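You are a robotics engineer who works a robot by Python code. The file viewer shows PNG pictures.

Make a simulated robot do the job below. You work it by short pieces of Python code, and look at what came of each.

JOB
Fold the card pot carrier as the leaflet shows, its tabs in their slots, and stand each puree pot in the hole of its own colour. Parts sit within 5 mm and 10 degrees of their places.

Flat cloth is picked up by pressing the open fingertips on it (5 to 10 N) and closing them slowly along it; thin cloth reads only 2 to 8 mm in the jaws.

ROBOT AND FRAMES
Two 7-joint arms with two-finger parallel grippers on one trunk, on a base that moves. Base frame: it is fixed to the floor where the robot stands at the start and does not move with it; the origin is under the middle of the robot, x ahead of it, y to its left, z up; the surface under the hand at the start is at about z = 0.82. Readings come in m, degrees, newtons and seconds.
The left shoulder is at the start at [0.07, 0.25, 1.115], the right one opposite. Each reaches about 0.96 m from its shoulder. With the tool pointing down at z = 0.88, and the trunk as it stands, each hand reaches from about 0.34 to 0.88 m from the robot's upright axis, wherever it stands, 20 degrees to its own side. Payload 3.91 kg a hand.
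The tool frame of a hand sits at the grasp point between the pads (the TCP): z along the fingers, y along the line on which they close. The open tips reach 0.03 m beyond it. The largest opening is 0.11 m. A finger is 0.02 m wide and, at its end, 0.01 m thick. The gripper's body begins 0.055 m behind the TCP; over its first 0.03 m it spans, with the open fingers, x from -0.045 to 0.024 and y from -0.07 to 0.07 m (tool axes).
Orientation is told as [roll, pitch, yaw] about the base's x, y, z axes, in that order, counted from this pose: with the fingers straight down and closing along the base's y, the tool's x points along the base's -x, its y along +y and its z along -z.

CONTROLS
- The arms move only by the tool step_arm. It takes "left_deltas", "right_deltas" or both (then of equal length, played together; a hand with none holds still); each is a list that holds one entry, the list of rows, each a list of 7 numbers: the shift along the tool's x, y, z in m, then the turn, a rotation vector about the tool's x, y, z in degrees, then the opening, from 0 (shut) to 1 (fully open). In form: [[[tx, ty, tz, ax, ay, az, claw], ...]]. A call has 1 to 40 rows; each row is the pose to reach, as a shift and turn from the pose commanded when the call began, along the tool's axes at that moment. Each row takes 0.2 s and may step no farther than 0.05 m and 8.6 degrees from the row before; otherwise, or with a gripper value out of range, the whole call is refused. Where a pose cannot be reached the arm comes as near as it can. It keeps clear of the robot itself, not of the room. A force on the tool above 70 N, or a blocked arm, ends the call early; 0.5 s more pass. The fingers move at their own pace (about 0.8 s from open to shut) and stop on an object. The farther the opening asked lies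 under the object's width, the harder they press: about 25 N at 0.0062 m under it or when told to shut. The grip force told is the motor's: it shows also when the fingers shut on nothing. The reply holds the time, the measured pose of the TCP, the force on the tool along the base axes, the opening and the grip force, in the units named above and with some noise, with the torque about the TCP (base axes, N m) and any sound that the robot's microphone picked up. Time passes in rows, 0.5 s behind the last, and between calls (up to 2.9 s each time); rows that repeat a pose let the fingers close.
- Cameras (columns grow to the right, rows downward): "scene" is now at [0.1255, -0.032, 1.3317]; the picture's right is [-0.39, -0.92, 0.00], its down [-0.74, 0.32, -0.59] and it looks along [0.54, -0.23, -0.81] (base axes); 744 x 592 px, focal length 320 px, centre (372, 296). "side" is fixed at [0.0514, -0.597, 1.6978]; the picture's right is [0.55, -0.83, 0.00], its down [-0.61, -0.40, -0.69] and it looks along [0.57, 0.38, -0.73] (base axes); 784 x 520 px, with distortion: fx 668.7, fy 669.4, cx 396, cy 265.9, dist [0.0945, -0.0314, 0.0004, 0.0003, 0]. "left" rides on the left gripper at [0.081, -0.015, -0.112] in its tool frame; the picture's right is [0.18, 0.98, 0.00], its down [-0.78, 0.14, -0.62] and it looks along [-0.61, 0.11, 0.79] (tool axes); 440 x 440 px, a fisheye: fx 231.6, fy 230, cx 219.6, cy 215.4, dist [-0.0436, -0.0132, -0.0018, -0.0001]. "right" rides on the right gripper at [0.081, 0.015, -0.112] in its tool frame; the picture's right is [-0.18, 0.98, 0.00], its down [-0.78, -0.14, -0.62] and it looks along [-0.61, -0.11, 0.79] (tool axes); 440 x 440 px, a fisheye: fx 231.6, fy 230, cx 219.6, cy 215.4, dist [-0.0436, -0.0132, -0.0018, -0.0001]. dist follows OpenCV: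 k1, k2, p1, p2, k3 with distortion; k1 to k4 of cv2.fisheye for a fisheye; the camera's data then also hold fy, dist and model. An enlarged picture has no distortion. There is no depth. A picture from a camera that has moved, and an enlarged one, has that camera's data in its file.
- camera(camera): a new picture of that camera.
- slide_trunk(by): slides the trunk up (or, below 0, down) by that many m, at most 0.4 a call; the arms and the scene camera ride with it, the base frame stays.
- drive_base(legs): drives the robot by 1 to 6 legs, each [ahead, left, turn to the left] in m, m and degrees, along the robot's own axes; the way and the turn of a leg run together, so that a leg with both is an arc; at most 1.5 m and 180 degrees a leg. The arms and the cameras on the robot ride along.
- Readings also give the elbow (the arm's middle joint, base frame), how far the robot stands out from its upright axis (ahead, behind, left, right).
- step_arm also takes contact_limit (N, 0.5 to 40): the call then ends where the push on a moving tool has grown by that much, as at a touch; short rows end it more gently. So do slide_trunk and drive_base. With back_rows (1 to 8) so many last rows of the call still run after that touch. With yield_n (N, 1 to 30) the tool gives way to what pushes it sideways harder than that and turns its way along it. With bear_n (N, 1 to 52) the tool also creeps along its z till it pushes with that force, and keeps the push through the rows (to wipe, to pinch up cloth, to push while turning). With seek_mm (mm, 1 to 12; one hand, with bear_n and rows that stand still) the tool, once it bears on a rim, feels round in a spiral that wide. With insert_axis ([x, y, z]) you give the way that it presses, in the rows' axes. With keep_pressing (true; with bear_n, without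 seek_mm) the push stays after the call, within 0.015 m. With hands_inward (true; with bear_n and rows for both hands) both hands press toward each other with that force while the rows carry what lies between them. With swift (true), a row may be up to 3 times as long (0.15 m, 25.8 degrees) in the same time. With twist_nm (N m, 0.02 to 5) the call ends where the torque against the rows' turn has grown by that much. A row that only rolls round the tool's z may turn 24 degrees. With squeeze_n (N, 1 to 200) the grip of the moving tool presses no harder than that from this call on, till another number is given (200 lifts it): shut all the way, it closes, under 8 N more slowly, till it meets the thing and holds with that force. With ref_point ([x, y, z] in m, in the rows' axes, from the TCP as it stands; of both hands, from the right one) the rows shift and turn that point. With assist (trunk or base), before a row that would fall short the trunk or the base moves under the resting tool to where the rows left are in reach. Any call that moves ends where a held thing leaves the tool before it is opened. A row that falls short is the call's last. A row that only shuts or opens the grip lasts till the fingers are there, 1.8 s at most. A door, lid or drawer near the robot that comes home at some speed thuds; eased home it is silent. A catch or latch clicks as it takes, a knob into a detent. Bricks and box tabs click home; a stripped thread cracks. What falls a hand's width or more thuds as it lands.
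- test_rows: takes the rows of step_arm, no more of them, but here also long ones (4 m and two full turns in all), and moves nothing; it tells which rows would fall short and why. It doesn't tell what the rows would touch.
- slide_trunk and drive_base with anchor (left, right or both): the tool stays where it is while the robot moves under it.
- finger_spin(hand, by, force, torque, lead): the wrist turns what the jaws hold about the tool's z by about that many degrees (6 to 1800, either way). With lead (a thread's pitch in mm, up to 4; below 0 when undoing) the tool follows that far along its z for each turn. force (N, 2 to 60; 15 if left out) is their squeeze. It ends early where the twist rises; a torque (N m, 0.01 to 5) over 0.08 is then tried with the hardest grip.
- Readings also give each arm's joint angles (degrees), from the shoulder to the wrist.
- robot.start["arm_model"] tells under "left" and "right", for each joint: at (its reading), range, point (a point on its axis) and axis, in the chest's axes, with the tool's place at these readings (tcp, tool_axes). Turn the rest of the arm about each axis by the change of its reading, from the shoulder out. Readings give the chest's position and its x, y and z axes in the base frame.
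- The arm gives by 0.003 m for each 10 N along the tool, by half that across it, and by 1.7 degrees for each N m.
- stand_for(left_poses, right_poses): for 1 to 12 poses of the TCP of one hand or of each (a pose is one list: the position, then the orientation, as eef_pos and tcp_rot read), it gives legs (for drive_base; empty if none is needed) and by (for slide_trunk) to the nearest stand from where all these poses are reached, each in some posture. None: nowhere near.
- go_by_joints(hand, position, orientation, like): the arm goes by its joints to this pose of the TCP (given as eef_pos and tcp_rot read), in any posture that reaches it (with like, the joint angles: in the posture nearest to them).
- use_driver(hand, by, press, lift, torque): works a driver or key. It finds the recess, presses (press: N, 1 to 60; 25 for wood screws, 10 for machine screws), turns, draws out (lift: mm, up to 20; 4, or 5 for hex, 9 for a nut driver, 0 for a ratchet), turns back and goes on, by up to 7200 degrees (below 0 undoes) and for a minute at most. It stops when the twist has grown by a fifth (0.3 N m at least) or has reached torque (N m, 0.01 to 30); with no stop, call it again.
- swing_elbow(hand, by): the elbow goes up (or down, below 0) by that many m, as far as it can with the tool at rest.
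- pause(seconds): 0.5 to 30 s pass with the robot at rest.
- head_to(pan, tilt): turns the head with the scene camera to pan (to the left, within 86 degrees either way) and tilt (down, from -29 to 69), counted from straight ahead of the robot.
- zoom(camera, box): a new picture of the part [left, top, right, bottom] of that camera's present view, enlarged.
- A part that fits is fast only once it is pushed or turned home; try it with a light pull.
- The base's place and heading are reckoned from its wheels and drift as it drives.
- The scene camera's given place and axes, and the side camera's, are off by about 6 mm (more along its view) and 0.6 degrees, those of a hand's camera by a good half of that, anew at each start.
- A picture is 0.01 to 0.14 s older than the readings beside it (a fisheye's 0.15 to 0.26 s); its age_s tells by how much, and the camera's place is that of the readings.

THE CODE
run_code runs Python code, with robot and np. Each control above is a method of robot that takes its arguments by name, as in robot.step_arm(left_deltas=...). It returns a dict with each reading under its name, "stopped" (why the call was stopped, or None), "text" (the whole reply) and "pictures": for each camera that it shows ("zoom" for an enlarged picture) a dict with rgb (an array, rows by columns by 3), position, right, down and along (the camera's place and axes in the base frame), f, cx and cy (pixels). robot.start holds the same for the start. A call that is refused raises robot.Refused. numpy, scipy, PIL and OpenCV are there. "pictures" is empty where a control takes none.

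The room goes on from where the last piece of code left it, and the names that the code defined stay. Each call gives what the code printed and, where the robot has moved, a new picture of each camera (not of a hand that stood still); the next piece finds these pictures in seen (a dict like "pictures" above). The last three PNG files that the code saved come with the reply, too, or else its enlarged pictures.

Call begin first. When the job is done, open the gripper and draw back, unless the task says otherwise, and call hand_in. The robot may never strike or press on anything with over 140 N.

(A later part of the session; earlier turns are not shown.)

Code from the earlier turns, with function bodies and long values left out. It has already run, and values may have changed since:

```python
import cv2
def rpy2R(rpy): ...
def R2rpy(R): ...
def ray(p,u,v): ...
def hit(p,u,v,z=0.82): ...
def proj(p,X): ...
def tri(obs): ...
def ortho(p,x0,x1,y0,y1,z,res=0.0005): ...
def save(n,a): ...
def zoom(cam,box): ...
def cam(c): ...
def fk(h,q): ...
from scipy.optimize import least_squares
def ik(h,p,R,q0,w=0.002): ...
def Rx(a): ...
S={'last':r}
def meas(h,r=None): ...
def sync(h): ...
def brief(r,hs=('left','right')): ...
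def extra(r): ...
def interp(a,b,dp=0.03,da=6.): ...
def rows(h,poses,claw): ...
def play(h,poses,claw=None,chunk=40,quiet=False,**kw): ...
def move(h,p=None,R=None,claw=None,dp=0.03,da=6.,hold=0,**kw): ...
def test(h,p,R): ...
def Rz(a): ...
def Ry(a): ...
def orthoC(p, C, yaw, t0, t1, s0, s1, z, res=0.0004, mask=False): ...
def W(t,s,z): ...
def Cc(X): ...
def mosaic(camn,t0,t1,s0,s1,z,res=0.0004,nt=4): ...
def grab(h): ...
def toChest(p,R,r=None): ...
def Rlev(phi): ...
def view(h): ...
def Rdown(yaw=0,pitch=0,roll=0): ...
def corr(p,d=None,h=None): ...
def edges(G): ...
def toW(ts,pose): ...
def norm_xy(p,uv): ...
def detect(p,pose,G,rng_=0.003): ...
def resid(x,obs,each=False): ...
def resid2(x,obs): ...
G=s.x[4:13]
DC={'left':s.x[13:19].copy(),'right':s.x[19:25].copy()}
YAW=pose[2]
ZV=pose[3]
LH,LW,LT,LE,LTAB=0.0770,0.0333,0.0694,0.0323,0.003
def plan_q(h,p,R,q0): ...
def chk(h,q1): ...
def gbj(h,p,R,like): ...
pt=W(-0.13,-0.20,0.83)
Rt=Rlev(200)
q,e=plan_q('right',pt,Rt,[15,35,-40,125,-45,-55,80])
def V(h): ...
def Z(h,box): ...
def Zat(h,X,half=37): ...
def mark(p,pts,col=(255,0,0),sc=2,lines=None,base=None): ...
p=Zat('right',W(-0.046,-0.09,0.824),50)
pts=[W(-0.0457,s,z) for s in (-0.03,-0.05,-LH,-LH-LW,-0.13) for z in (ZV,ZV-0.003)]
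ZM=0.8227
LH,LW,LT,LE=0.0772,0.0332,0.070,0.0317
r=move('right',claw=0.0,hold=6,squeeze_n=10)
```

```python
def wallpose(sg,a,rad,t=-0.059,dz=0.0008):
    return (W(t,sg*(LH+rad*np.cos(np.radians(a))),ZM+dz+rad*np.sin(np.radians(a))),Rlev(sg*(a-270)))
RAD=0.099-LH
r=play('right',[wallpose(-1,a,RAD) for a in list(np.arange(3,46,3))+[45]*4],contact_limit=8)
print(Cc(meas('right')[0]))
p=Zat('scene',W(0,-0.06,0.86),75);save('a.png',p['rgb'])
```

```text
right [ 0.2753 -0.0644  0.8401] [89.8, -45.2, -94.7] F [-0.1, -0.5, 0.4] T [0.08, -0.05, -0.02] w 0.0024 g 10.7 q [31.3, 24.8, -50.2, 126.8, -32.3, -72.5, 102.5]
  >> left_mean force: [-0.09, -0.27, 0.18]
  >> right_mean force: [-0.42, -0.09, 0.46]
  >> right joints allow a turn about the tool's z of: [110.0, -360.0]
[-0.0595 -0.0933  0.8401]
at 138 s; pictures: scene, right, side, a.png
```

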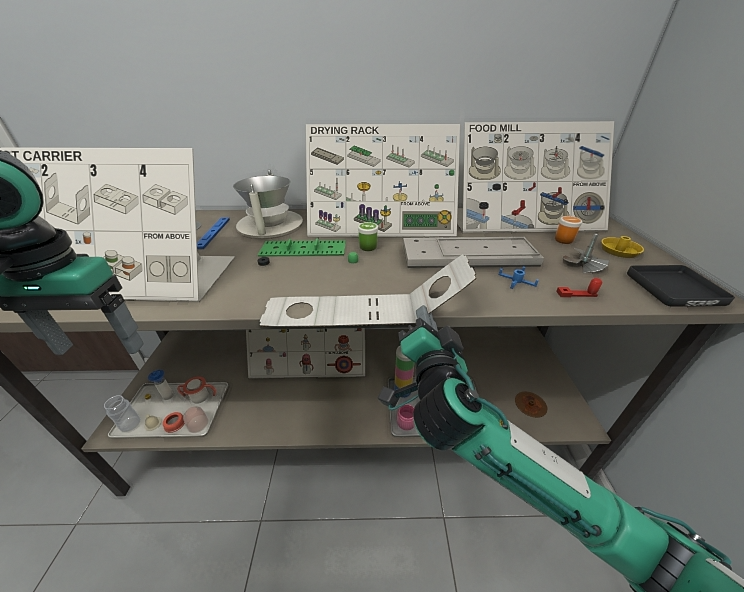

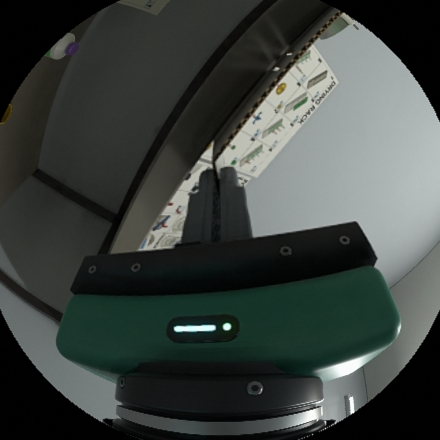

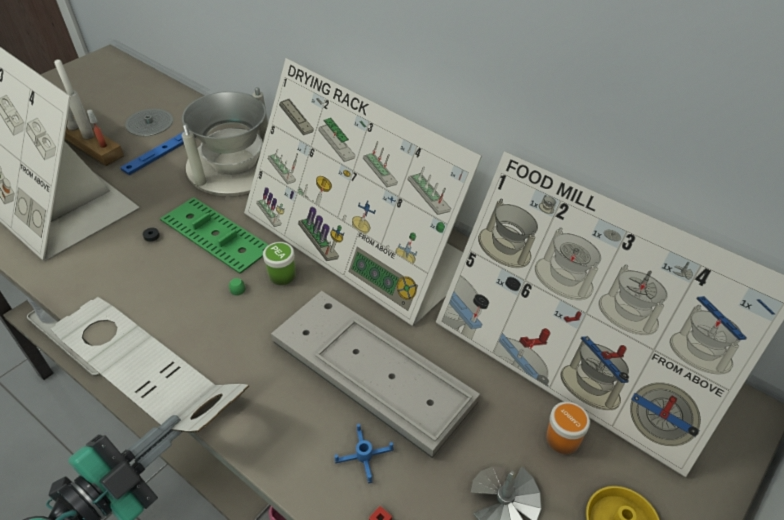

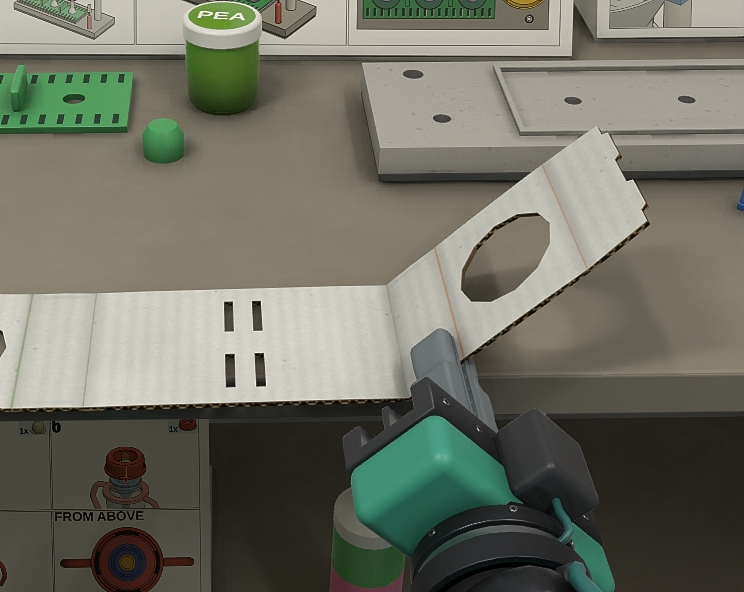

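```python
def torq(h,n=6):
    T=[];F=[]
    for i in range(n):
        r=robot.pause(seconds=0.5);T.append(r[h+'_torque']);F.append(r[h+'_mean force'])
    S['last']=r
    return Rz(YAW).T@np.mean(F,0),Rz(YAW).T@np.mean(T,0)
print(torq('right'))
r=play('right',[wallpose(-1,a,RAD,dz=0) for a in list(np.arange(48,91,3))+[90]*2],contact_limit=8)
print(torq('right'))
p=Zat('scene',W(0,-0.06,0.86),75);save('a.png',p['rgb'])
r=play('right',[wallpose(-1,a,RAD,dz=0) for a in list(np.arange(93,109,3))+[108]*2],contact_limit=8)
print(torq('right'))
p=Zat('scene',W(0,-0.06,0.86),75);save('b.png',p['rgb'])
```

```text
(array([-0.0816, -0.0238,  0.4417]), array([ 0.0889, -0.0408,  0.0017]))
right [ 0.2772 -0.0489  0.8435] [78.5, -89.8, -83.5] F [-0.2, -0.4, 0.0] T [0.05, -0.03, 0.01] w 0.0021 g 10.8 q [43.8, 29.0, -63.6, 126.1, -30.1, -80.9, 68.5]
  >> left_mean force: [0.3, -0.54, 0.18]
  >> right_mean force: [0.33, -0.31, 0.09]
  >> right joints allow a turn about the tool's z of: [150.0, -320.0]
(array([0.0219, 0.1709, 0.17  ]), array([ 0.053 , -0.0322, -0.0033]))
right [ 0.2775 -0.042   0.8436] [-89.8, -72.0, 84.7] F [-0.2, 0.4, 0.3] T [0.06, -0.07, -0.01] w 0.0021 g 10.8 q [48.4, 29.7, -69.0, 125.5, -29.2, -83.8, 54.2]
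  >> left_mean force: [0.15, 0.18, 0.17]
  >> right_mean force: [0.06, -0.05, 0.0]
  >> right joints allow a turn about the tool's z of: [170.0, -300.0]
(array([-0.2047, -0.1467,  0.4867]), array([ 0.0399, -0.0551, -0.0133]))
at 153 s; pictures: scene, right, side, a.png, b.png
```

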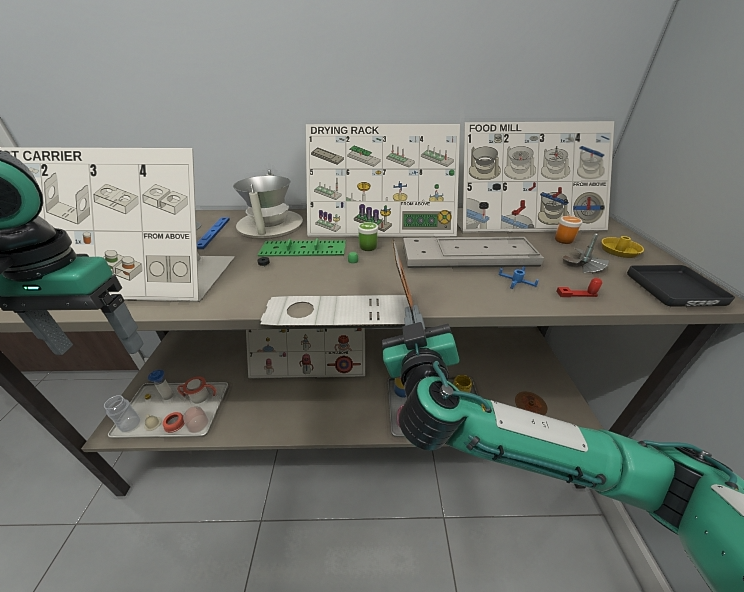

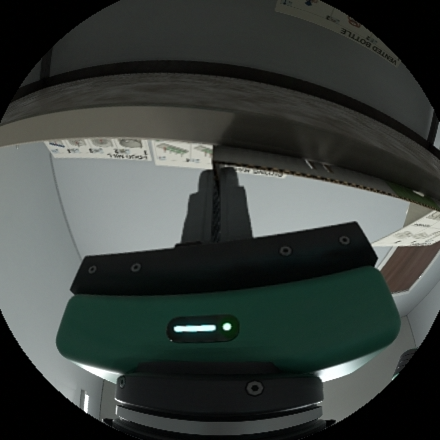

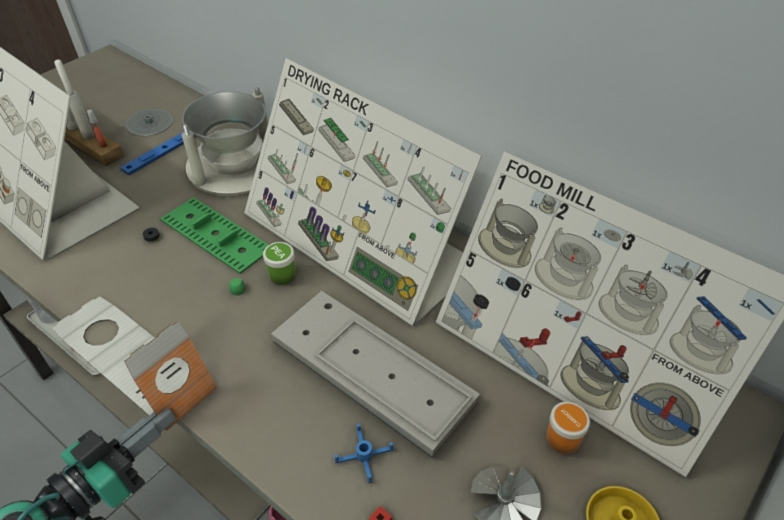

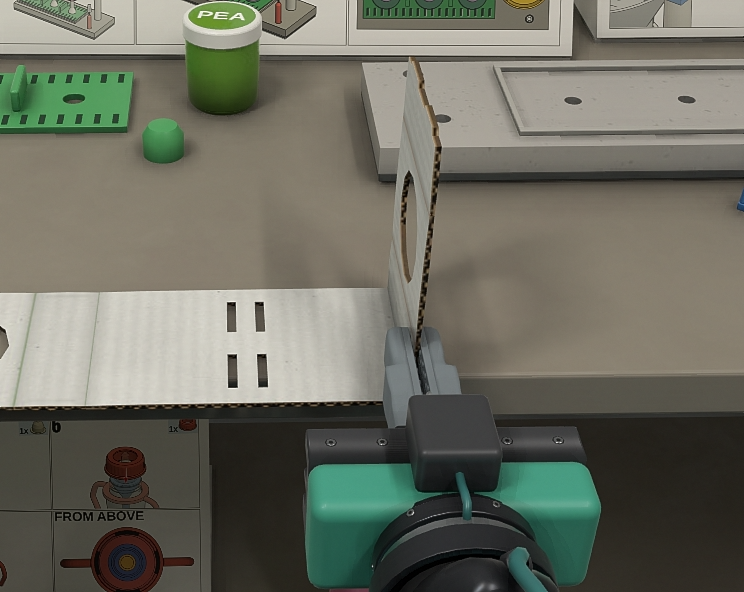

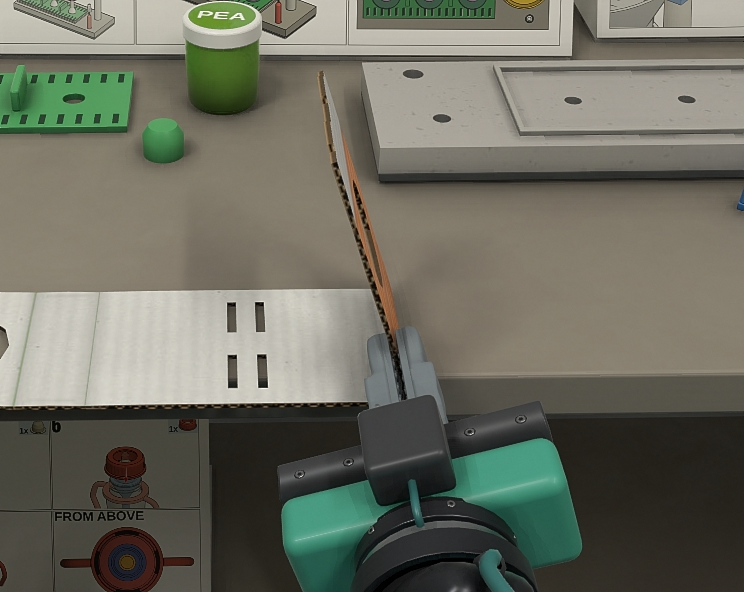

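```python
r=play('right',[wallpose(-1,a,RAD,dz=0) for a in list(np.arange(105,89,-3))+[90]*2],contact_limit=8)
print(torq('right'))
r=move('right',claw=0.07,hold=3)
p=Zat('scene',W(0,-0.06,0.86),75);save('a.png',p['rgb'])
r=move('right',claw=0.22,hold=3)
p=Zat('scene',W(0,-0.06,0.86),75);save('b.png',p['rgb'])
```

```text
right [ 0.2773 -0.0486  0.8438] [50.8, -89.9, -55.9] F [0.3, 0.4, -0.1] T [0.0, -0.03, -0.04] w 0.0021 g 10.5 q [43.7, 28.8, -63.4, 126.0, -30.0, -81.0, 68.2]
  >> left_mean force: [-0.28, -0.02, -0.23]
  >> right_mean force: [-0.06, -0.21, 0.32]
  >> right joints allow a turn about the tool's z of: [150.0, -320.0]
(array([0.205 , 0.0279, 0.125 ]), array([ 0.0247, -0.0146, -0.0083]))
right [ 0.2772 -0.0487  0.8439] [19.4, -89.9, -24.5] F [0.3, 0.6, -0.7] T [-0.07, 0.02, -0.03] w 0.0087 g 0.0 q [43.8, 28.9, -63.5, 126.1, -29.9, -81.1, 68.1]
  >> left_mean force: [-0.01, -0.27, 0.13]
  >> right_mean force: [-0.15, 0.24, -0.17]
  >> right joints allow a turn about the tool's z of: [150.0, -320.0]
right [ 0.2771 -0.0489  0.8441] [3.1, -89.6, -8.3] F [0.8, 0.5, -0.1] T [0.01, 0.0, 0.01] w 0.0249 g 0.0 q [43.8, 28.9, -63.4, 126.1, -29.8, -81.1, 68.0]
  >> left_mean force: [0.07, -0.18, 0.1]
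  >> right_mean force: [0.12, -0.2, 0.02]
  >> right joints allow a turn about the tool's z of: [150.0, -320.0]
at 160 s; pictures: scene, right, side, a.png, b.png
```

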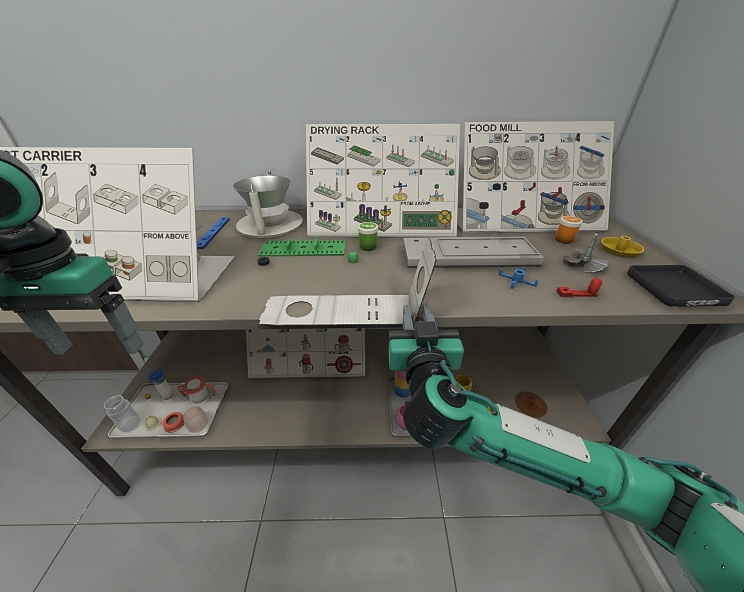

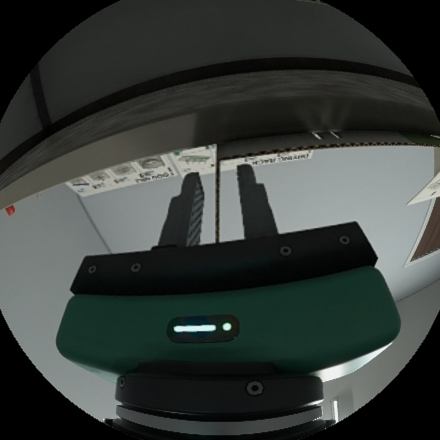

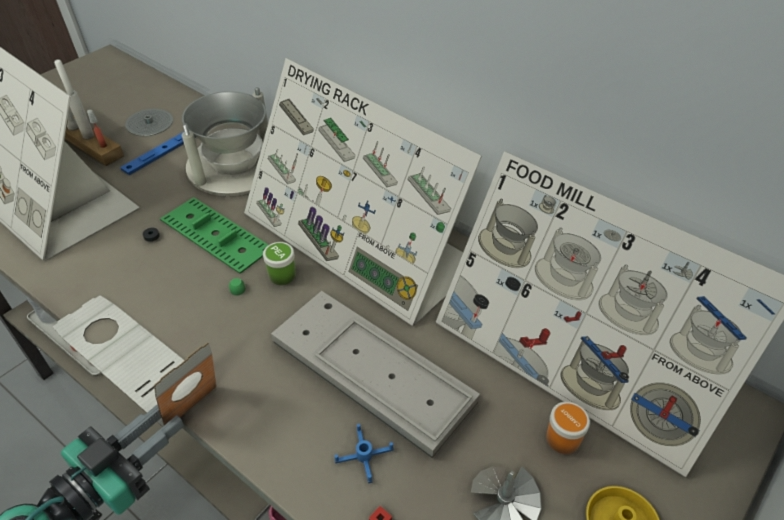

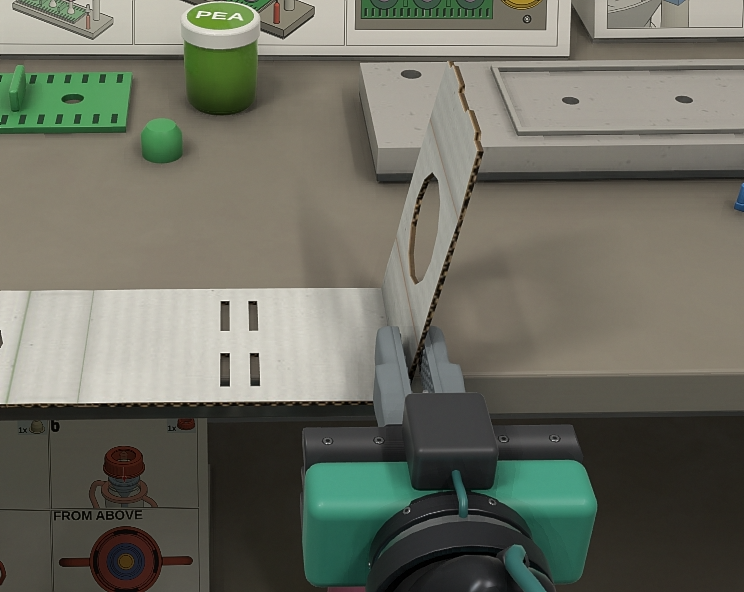

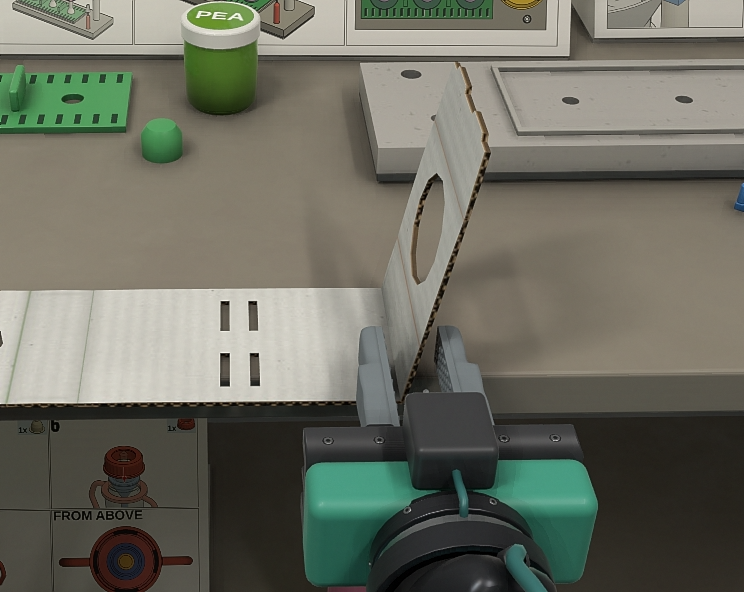

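```python
C=W(0,0.0008,0)
r=play('right',[wallpose(-1,a,RAD,dz=-0.0003) for a in (87,84,81,81)],quiet=True)
r=move('right',claw=0.0,hold=6,squeeze_n=10)
r=play('right',[wallpose(-1,a,RAD,dz=-0.0003) for a in list(np.arange(84,118,3))+[117]*4],contact_limit=8)
print(torq('right',3))
r=play('right',[wallpose(-1,a,RAD,dz=-0.0003) for a in list(np.arange(114,89,-3))+[90]*2],contact_limit=8,quiet=True)
r=move('right',claw=0.22,hold=4,quiet=True)
r=move('right',W(-0.11,-LH,ZM+RAD),hold=1,dp=0.01)
p=Zat('scene',W(0,-0.06,0.86),75);save('b.png',p['rgb'])
test('right',*wallpose(1,0,RAD,t=-0.105))
```

```text
right [ 0.2762 -0.0511  0.8445] [89.6, -80.9, -94.7] F [-1.2, -0.8, -0.5] T [0.02, -0.02, -0.03] w 0.0021 g 10.8 q [41.2, 28.2, -61.0, 126.2, -30.8, -79.4, 75.3]
  >> left_mean force: [0.09, 0.08, -0.06]
  >> right_mean force: [0.1, 0.0, -0.09]
  >> right joints allow a turn about the tool's z of: [140.0, -330.0]
right [ 0.2789 -0.0383  0.8414] [-89.5, -63.2, 84.5] F [-0.2, 0.8, 0.7] T [0.06, 0.0, 0.0] w 0.0021 g 10.4 q [50.7, 29.7, -71.4, 125.2, -28.5, -85.1, 47.2]
  >> left_mean force: [0.02, -0.37, -0.01]
  >> right_mean force: [0.14, -0.03, 0.31]
  >> right joints allow a turn about the tool's z of: [180.0, -290.0]
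(array([0.1195, 0.0874, 0.22  ]), array([ 0.0335, -0.0004, -0.0133]))
right [ 0.2268 -0.0444  0.8442] [-43.8, -89.4, 38.6] F [-0.1, 0.1, -0.4] T [0.0, 0.0, -0.01] w 0.0243 g 0.0 q [40.7, 29.1, -65.6, 133.2, -33.6, -86.6, 65.8]
  >> right joints allow a turn about the tool's z of: [150.0, -320.0]
every row is in reach
at 174 s; pictures: scene, right, side, b.png
```

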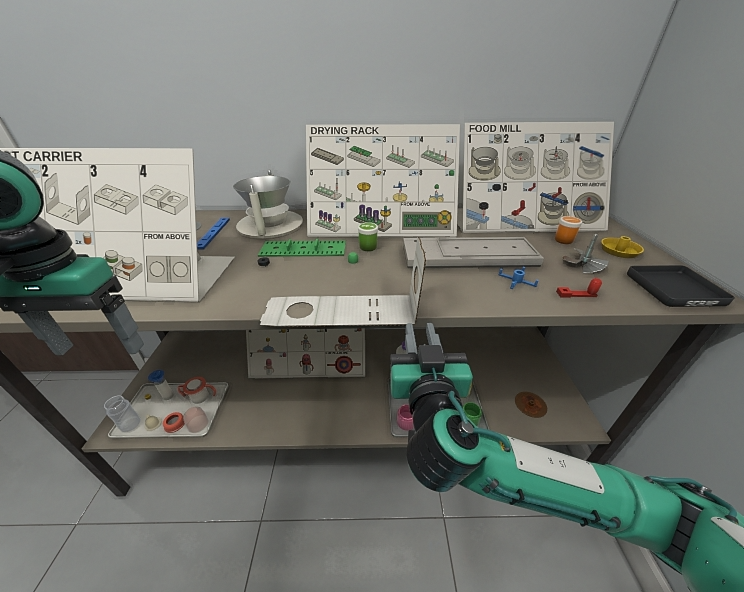

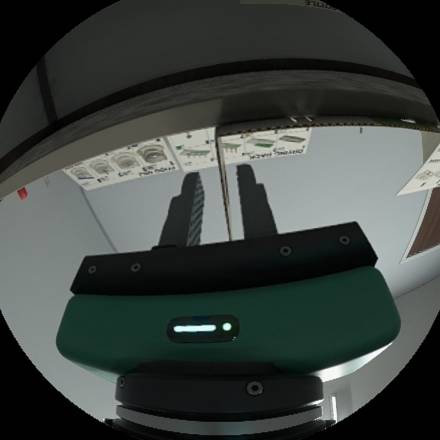

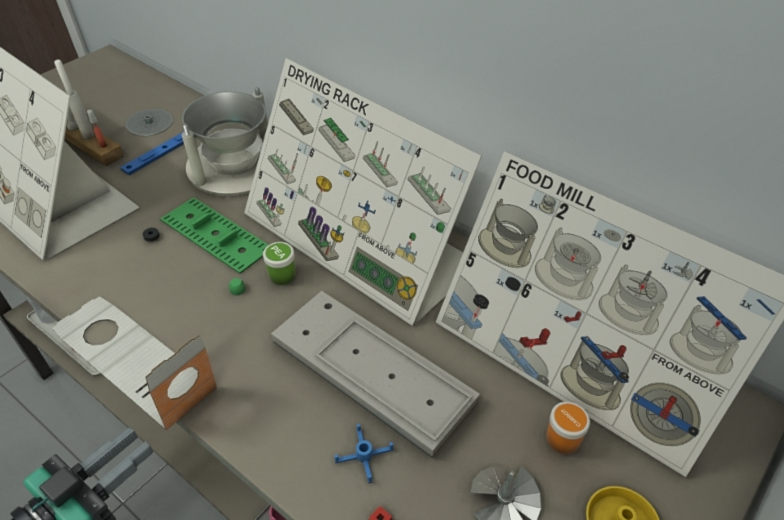

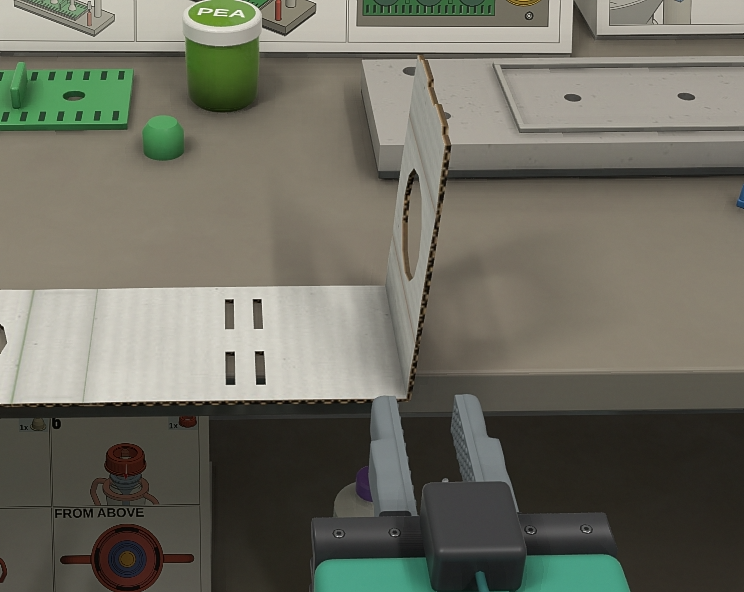

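```python
r=move('right',*wallpose(1,0,RAD,t=-0.095,dz=0.0003),hold=3)
p=Zat('right',W(-0.046,0.09,0.824),50)
pts=[W(-0.0457,s,z) for s in (0.03,0.05,LH,LH+LW,0.13) for z in (ZM+0.0015,ZM-0.0015)]
save('a.png',mark(p,pts))
```

```text
right [0.257  0.1314 0.8226] [-89.8, 0.2, 84.7] F [0.4, -0.4, 0.1] T [0.01, 0.01, 0.05] w 0.0243 g 0.2 q [65.6, 6.0, -92.7, 111.0, -25.5, -104.2, -4.0]
  >> left_mean force: [0.14, 0.13, 0.26]
  >> right_mean force: [0.22, 0.05, -0.12]
  >> right joints allow a turn about the tool's z of: [200.0, -210.0]
at 177 s; pictures: scene, right, side, a.png
```

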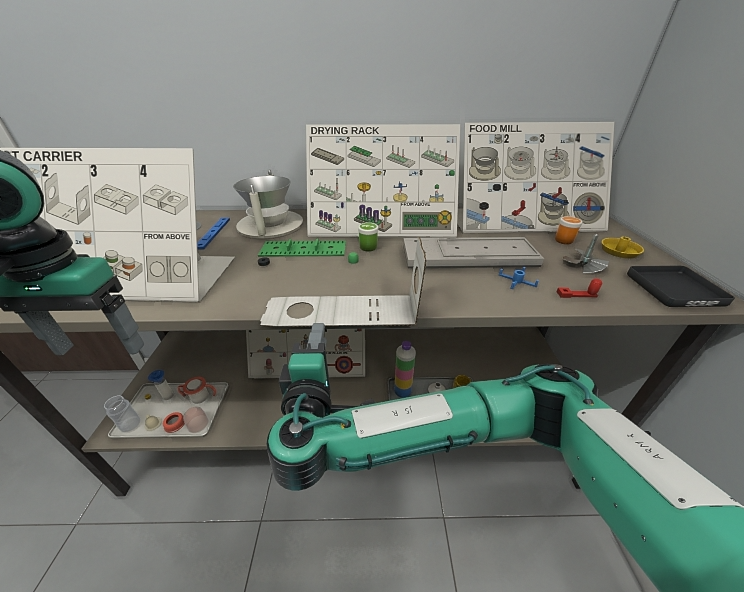

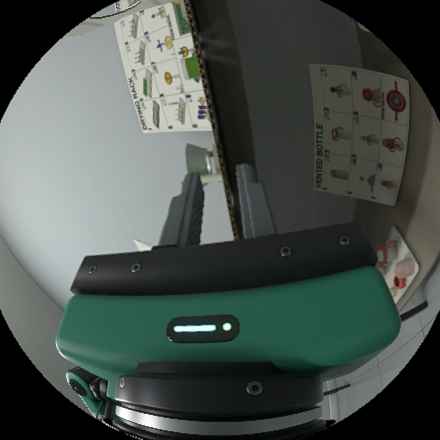

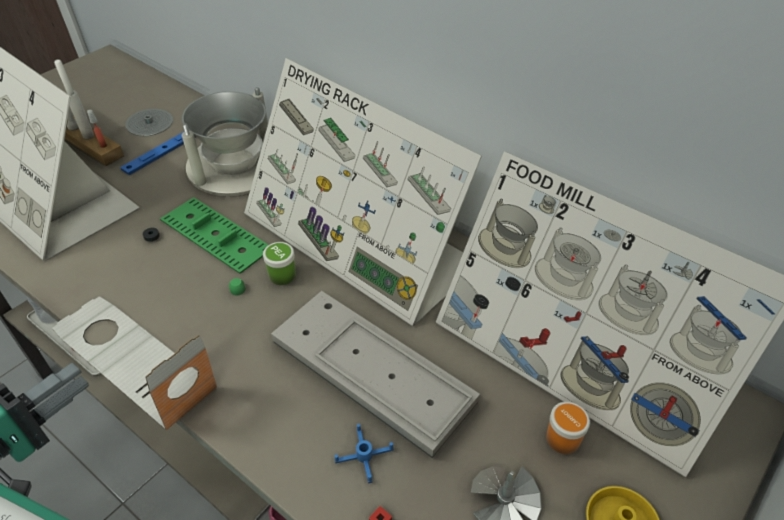

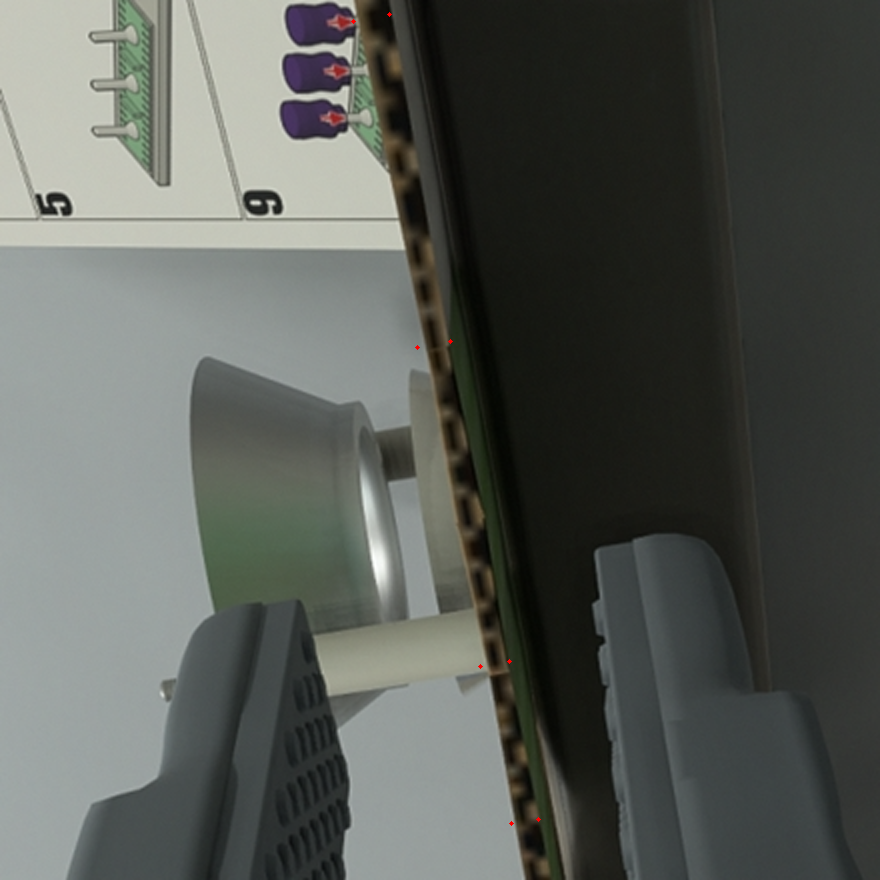

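```python
ZM=0.8223
r=move('right',*wallpose(1,0,RAD,t=-0.059,dz=0.0005),dp=0.005,contact_limit=3,hold=1)
if not r['stopped']:
    r=move('right',claw=0.0,hold=6,squeeze_n=10)
    if r['right_width']>0.0015:
        r=play('right',[wallpose(1,a,RAD,dz=0.0003) for a in list(np.arange(3,91,3))+[90]*3],contact_limit=8)
        print(torq('right',3))
        p=Zat('scene',W(0,0.02,0.86),85);save('a.png',p['rgb'])
```

```text
right [0.292  0.127  0.8237] [-89.8, 0.2, 84.6] F [-0.3, 0.1, 0.3] T [0.02, 0.02, 0.03] w 0.0243 g 0.1 q [66.9, 6.8, -91.5, 106.7, -23.7, -99.2, -2.6]
  >> right joints allow a turn about the tool's z of: [190.0, -210.0]
right [0.2917 0.1273 0.8224] [-89.7, 0.1, 85.0] F [0.7, 0.4, 0.0] T [0.02, 0.01, -0.01] w 0.0022 g 10.3 q [66.8, 6.8, -91.5, 106.7, -23.8, -99.1, -2.7]
  >> left_mean force: [-0.03, -0.04, -0.06]
  >> right_mean force: [0.04, 0.01, -0.08]
  >> right joints allow a turn about the tool's z of: [190.0, -210.0]
right [0.291  0.1047 0.8427] [-99.9, -89.9, 95.0] F [0.4, -1.2, 0.6] T [-0.06, -0.03, -0.03] w 0.0022 g 10.9 q [45.4, 5.6, -68.6, 110.8, -38.8, -86.3, 64.4]
  >> left_mean force: [-0.05, -0.15, 0.14]
  >> right_mean force: [0.06, 0.1, 0.23]
  >> right joints allow a turn about the tool's z of: [100.0, -310.0]
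(array([-0.1193,  0.0632,  0.37  ]), array([-0.0716, -0.023 , -0.0033]))
at 191 s; pictures: scene, right, side, a.png
```

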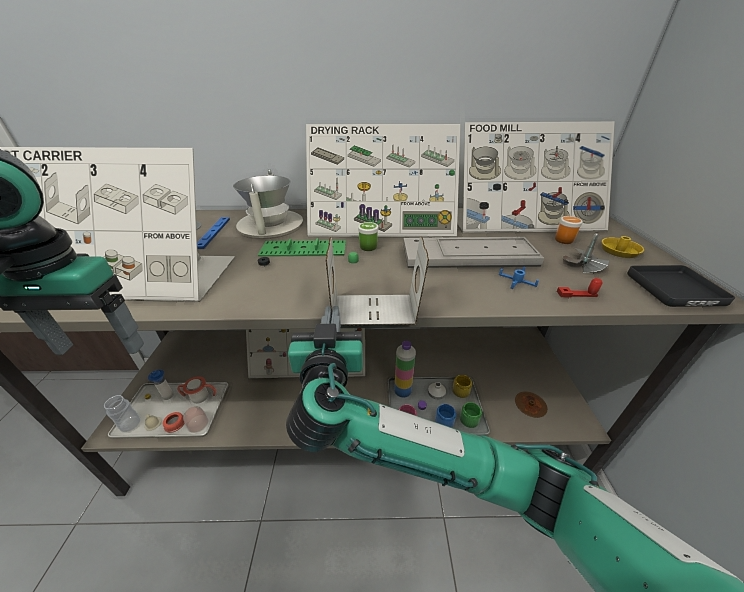

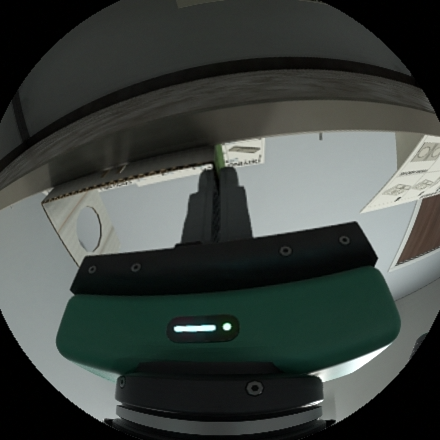

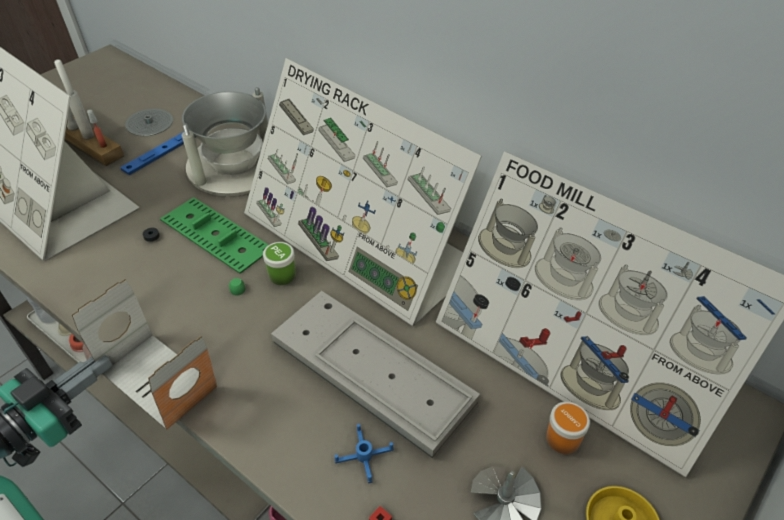

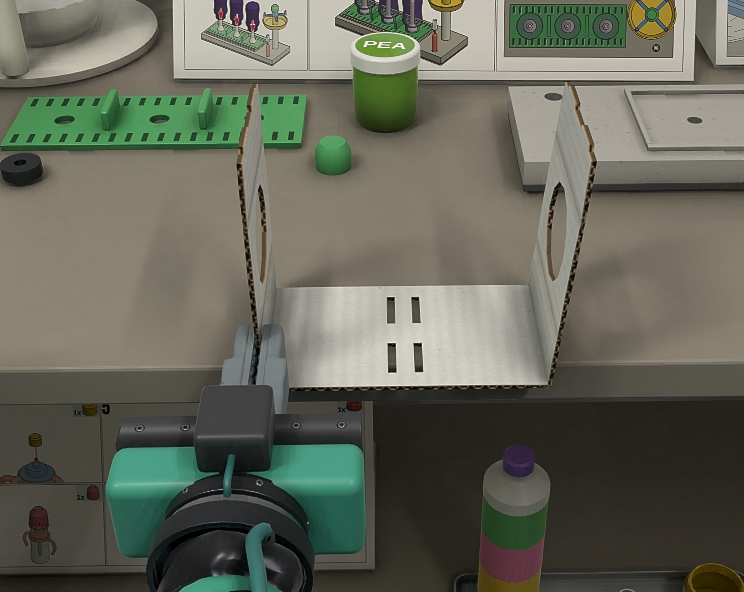

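```python
r=play('right',[wallpose(1,a,RAD,dz=0.0003) for a in list(np.arange(87,63,-3))+[64]],contact_limit=8,quiet=True)
C=W(0.040,0,0)
r=move('right',*wallpose(1,64,RAD,dz=0.0003),dp=0.004,contact_limit=5,hold=2)
r=play('right',[wallpose(1,63,RAD,dz=-0.0002)]*2,quiet=True)
r=move('right',claw=0.15,hold=4,quiet=True)
r=move('right',wallpose(1,63,RAD,t=-0.11,dz=-0.0002)[0],hold=1,dp=0.01)
r=move('right',W(-0.13,-0.08,0.94),Rlev(180),claw=0.3,hold=1)
p=Zat('scene',W(0,0.02,0.86),85);save('a.png',p['rgb'])
```

```text
right [0.331  0.112  0.8405] [-89.5, -64.0, 84.5] F [-0.1, 0.6, 0.4] T [-0.02, -0.02, -0.01] w 0.0022 g 11.3 q [53.2, 6.3, -72.6, 104.1, -32.9, -85.7, 45.7]
  >> left_mean force: [0.14, -0.13, 0.27]
  >> right_mean force: [0.03, -0.18, 0.43]
  >> right joints allow a turn about the tool's z of: [120.0, -280.0]
right [0.2792 0.1165 0.8408] [-89.9, -62.7, 85.0] F [-0.5, -0.1, 0.8] T [0.0, 0.02, 0.02] w 0.0163 g 0.1 q [51.0, 6.3, -75.3, 110.9, -35.8, -92.0, 42.7]
  >> right joints allow a turn about the tool's z of: [120.0, -280.0]
right [ 0.2471 -0.0491  0.941 ] [-29.2, -89.6, 24.4] F [-0.5, 0.7, -0.2] T [-0.02, 0.0, 0.02] w 0.0332 g 0.1 q [47.5, 23.3, -53.9, 134.4, -21.4, -90.5, 53.7]
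  >> right joints allow a turn about the tool's z of: [110.0, -320.0]
at 201 s; pictures: scene, right, side, a.png
```

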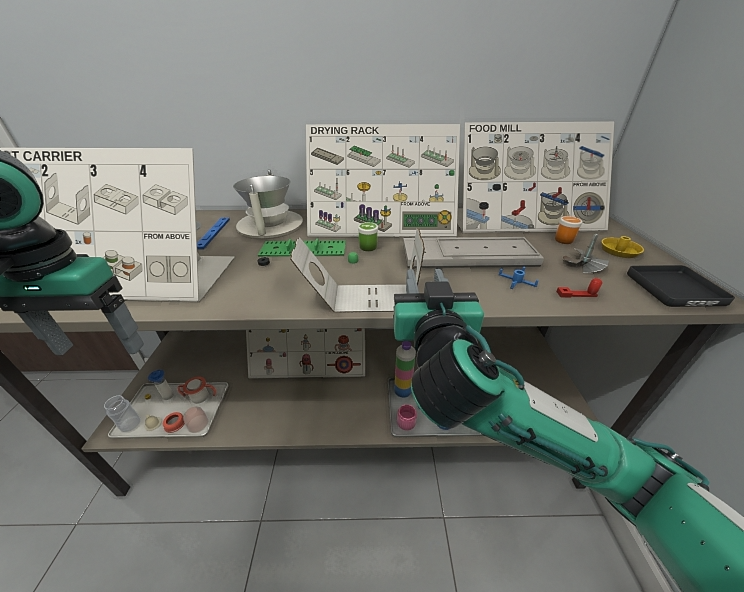

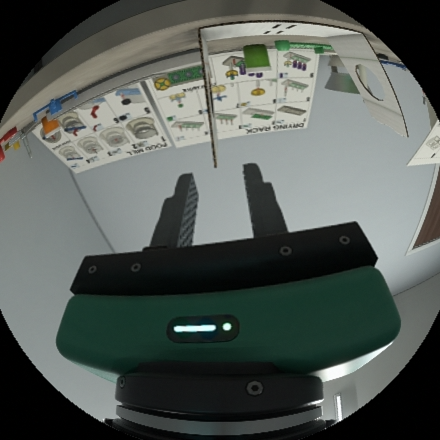

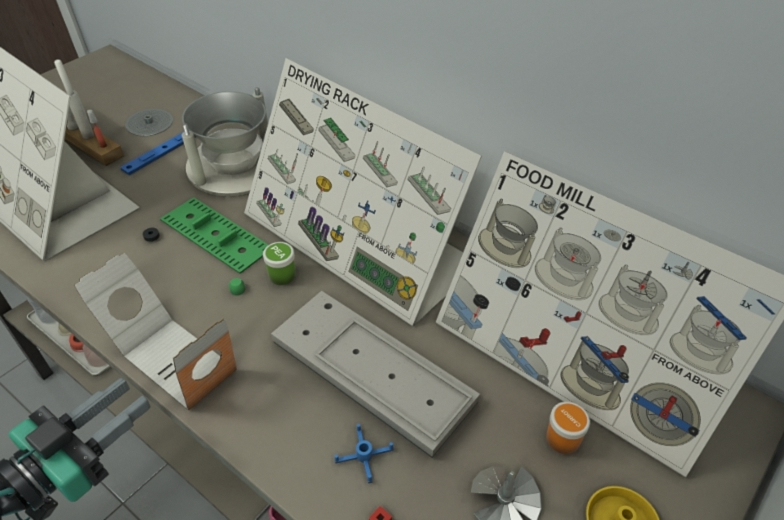

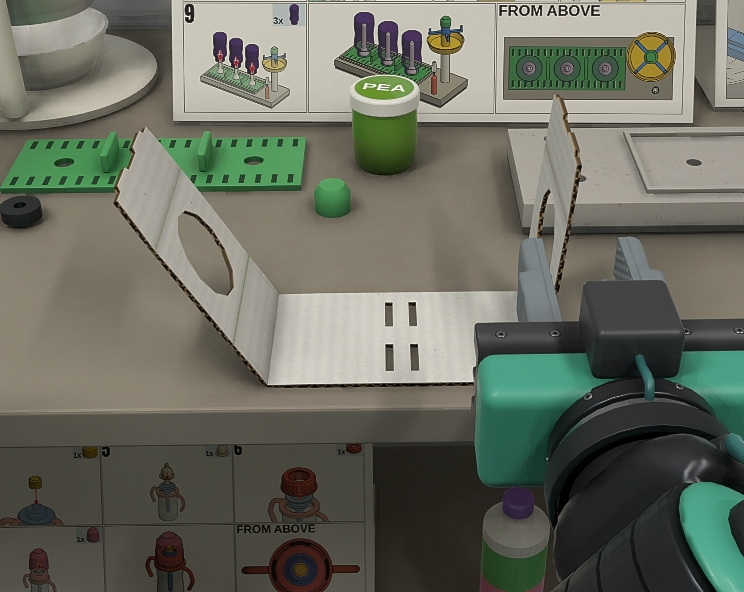

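```python
sync('left')
r=move('left',W(-0.20,0.26,1.01),Rdown(),claw=0.0,squeeze_n=10)
test('left',W(0.015,0.038,1.01),Rdown())
r=move('left',W(0.015,0.038,1.01),Rdown(),hold=2)
print(r['left_elbow'])
```

```text
left [0.2059 0.2961 1.0108] [0.3, 0.1, -4.9] F [0.8, 0.3, -0.2] T [-0.04, 0.01, 0.02] w 0.0602 g 0.1 q [136.5, 50.6, -111.8, 111.2, 121.5, -94.8, 57.0]
  >> left joints allow a turn about the tool's z of: [240.0, -130.0]
every row is in reach
left [0.4022 0.0557 1.0093] [0.4, -0.3, -5.0] F [-0.5, -0.3, 0.0] T [0.02, 0.0, -0.01] w 0.0001 g 0.0 q [119.2, 6.9, -109.6, 55.2, 121.8, -94.4, 45.4]
  >> left_mean force: [0.36, -0.07, 0.24]
  >> right_mean force: [-0.17, 0.14, 0.01]
  >> left joints allow a turn about the tool's z of: [220.0, -140.0]
[0.1493, 0.3299, 1.1606]
at 206 s; pictures: scene, right, left, side
```

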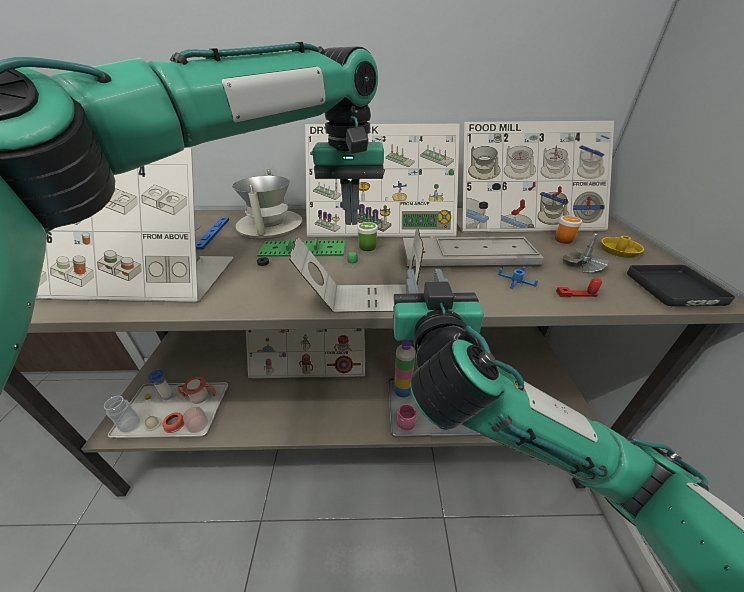

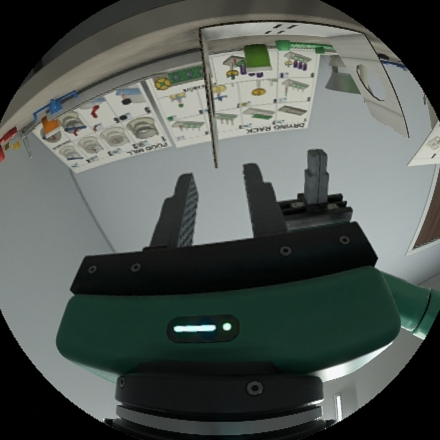

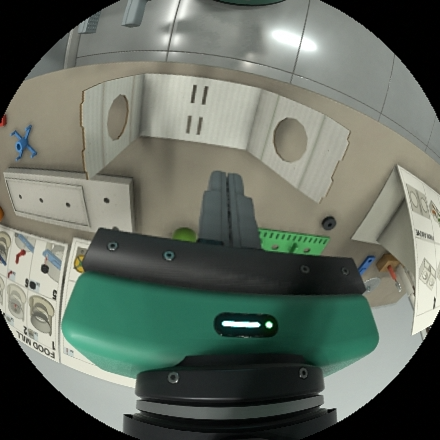

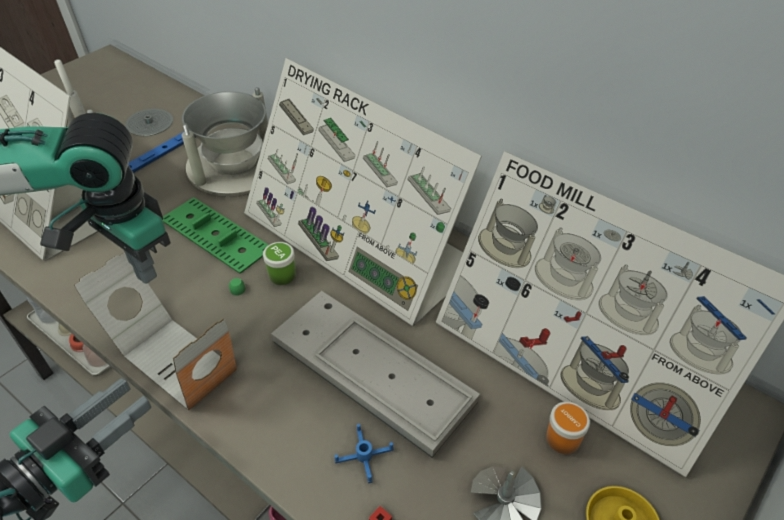

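```python
r=move('left',W(0.015,0.038,0.866),Rdown(),dp=0.015,hold=2,quiet=True)
r=move('left',W(0.015,0.038,0.845),dp=0.002,contact_limit=2.0)
r=robot.step_arm(left_deltas=[[[0,0,0,0,0,0,0.0]]*10],bear_n=14,keep_pressing=True);S['last']=r;brief(r,['left']);sync('left')
TH=0.0023
def fitbase(p,rg=(0.005,0.002,0.002),verbose=True,smin=-0.07,smax=0.07,z=None):
    ps=np.array([C[0],C[1],YAW,z or ZM+TH/2])
    E=edges(G);keep=(E[:,1]>smin)&(E[:,1]<smax)
    for r_ in rg:
        idx,xy,uv=detect(p,ps,G,r_);m=keep[idx];idx=idx[m];xy=xy[m]
        q=corr(p);D=np.c_[xy,np.ones(len(xy))]@np.stack([q['right'],q['down'],q['along']]);D/=np.linalg.norm(D,axis=1)[:,None]
        def f(x):
            X=toW(E[idx,:2],x)-q['position'];Tn=np.c_[-E[idx,3],E[idx,2],np.zeros(len(idx))]@Rz(x[2]).T
            N=np.cross(X,Tn);N/=np.linalg.norm(N,axis=1)[:,None];return np.r_[(N*D).sum(1)*230,(x[3]-ps0)*300]
        ps0=z or ZM+TH/2
        s=least_squares(f,ps,loss='soft_l1',f_scale=0.3,x_scale=[.001,.001,.3,.001]);ps=s.x
    if verbose: print('base',ps,'rel',Cc([ps[0],ps[1],0])[:2]*1000,'n',len(idx),'res',np.median(np.abs(s.fun)))
    return ps
def chain(sg,th):
    a=np.radians(np.cumsum(th));P=[np.array([LH,ZM])]
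    for l,b in zip((LW,LT,LE),a): P.append(P[-1]+l*np.array([np.cos(b),np.sin(b)]))
    return P,a
def outline(sg,th,side=0):
    P,a=chain(sg,th);hw=G[0];out=[]
    def pt(i,d,t):
        n=np.array([-np.sin(a[i]),np.cos(a[i])])*side*TH/2;v=P[i]+d*np.array([np.cos(a[i]),np.sin(a[i])])+n
        return W(t,sg*v[0],v[1])
    for i,l in enumerate((LW,LT)): out.append([pt(i,0,-hw),pt(i,l,-hw),pt(i,l,hw),pt(i,0,hw),pt(i,0,-hw)])
    half=[(0,hw),(LE,hw-0.003),(LE,0.0338),(LE+LTAB,0.0325),(LE+LTAB,0.0112),(LE,0.010)]
    out.append([pt(2,d,-t) for d,t in half]+[pt(2,d,t) for d,t in half[::-1]])
    out.append([pt(1,LT/2+0.0268*np.cos(k),0.0268*np.sin(k)) for k in np.radians(np.arange(0,361,30))])
    return out
def baselines():
    z=ZM+TH/2;hw=G[0];out=[[W(-hw,-LH,z),W(-hw,LH,z),W(hw,LH,z),W(hw,-LH,z),W(-hw,-LH,z)]]
    for sg in (1,-1):
        for tg in (1,-1): out.append([W(tg*t,sg*s_,z) for t,s_ in ((G[3],G[1]),(G[4],G[1]),(G[4],G[2]),(G[3],G[2]),(G[3],G[1]))])
    return out
def draw(p,lines,col=(255,0,0),sc=2,im=None):
    if im is None: im=cv2.resize(p['rgb'],None,fx=sc,fy=sc,interpolation=cv2.INTER_CUBIC)
    for l in lines:
        l=np.array(l);d=np.concatenate([np.linspace(l[i],l[i+1],8) for i in range(len(l)-1)])
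        cv2.polylines(im,[np.round((proj(p,d)*sc-0.5)*16).astype(np.int32)],False,col,1,cv2.LINE_AA,4)
    return im
p=view('left');ps=fitbase(p)
C=np.array([ps[0],ps[1],0]);YAW=ps[2]
pr=view('right')
ls=baselines()+outline(-1,(88,0,0))+outline(1,(62,0,0))
save('a.png',np.hstack([draw(corr(p),ls,sc=2),draw(corr(pr),ls,sc=2)])[:560])
```

```text
left [0.4024 0.058  0.853 ] [0.4, -0.3, -5.0] F [0.7, 0.4, 0.1] T [-0.01, -0.03, 0.03] w 0.0001 g 0.0 q [109.9, 10.1, -114.3, 66.3, 116.0, -80.2, 50.7]
STOPPED stopped in row 9 (left hand): the force on the tool changed by as much as was asked; the commanded pose now lies on the row's line, as far along as the tool got
  >> left joints allow a turn about the tool's z of: [220.0, -130.0]
  >> stopped in row 9 (left hand): the force on the tool changed by as much as was asked; the commanded pose now lies on the row's line, as far along as the tool got
left [0.4025 0.0579 0.8527] [0.3, -0.2, -4.9] F [-0.6, 1.8, 13.3] T [0.07, 0.04, -0.02] w 0.0001 g 0.1 q [109.5, 9.9, -114.0, 65.7, 115.9, -80.4, 50.4]
  >> left_mean force: [-0.37, 1.81, 12.65]
  >> left_still pressing with: 14
  >> right_mean force: [0.11, -0.12, 0.17]
  >> left joints allow a turn about the tool's z of: [220.0, -130.0]
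base [ 0.3829  0.0223 -5.0962  0.8248] rel [0.2219 1.6301] n 105 res 0.20244095126253914
at 214 s; pictures: scene, right, left, side, a.png
```

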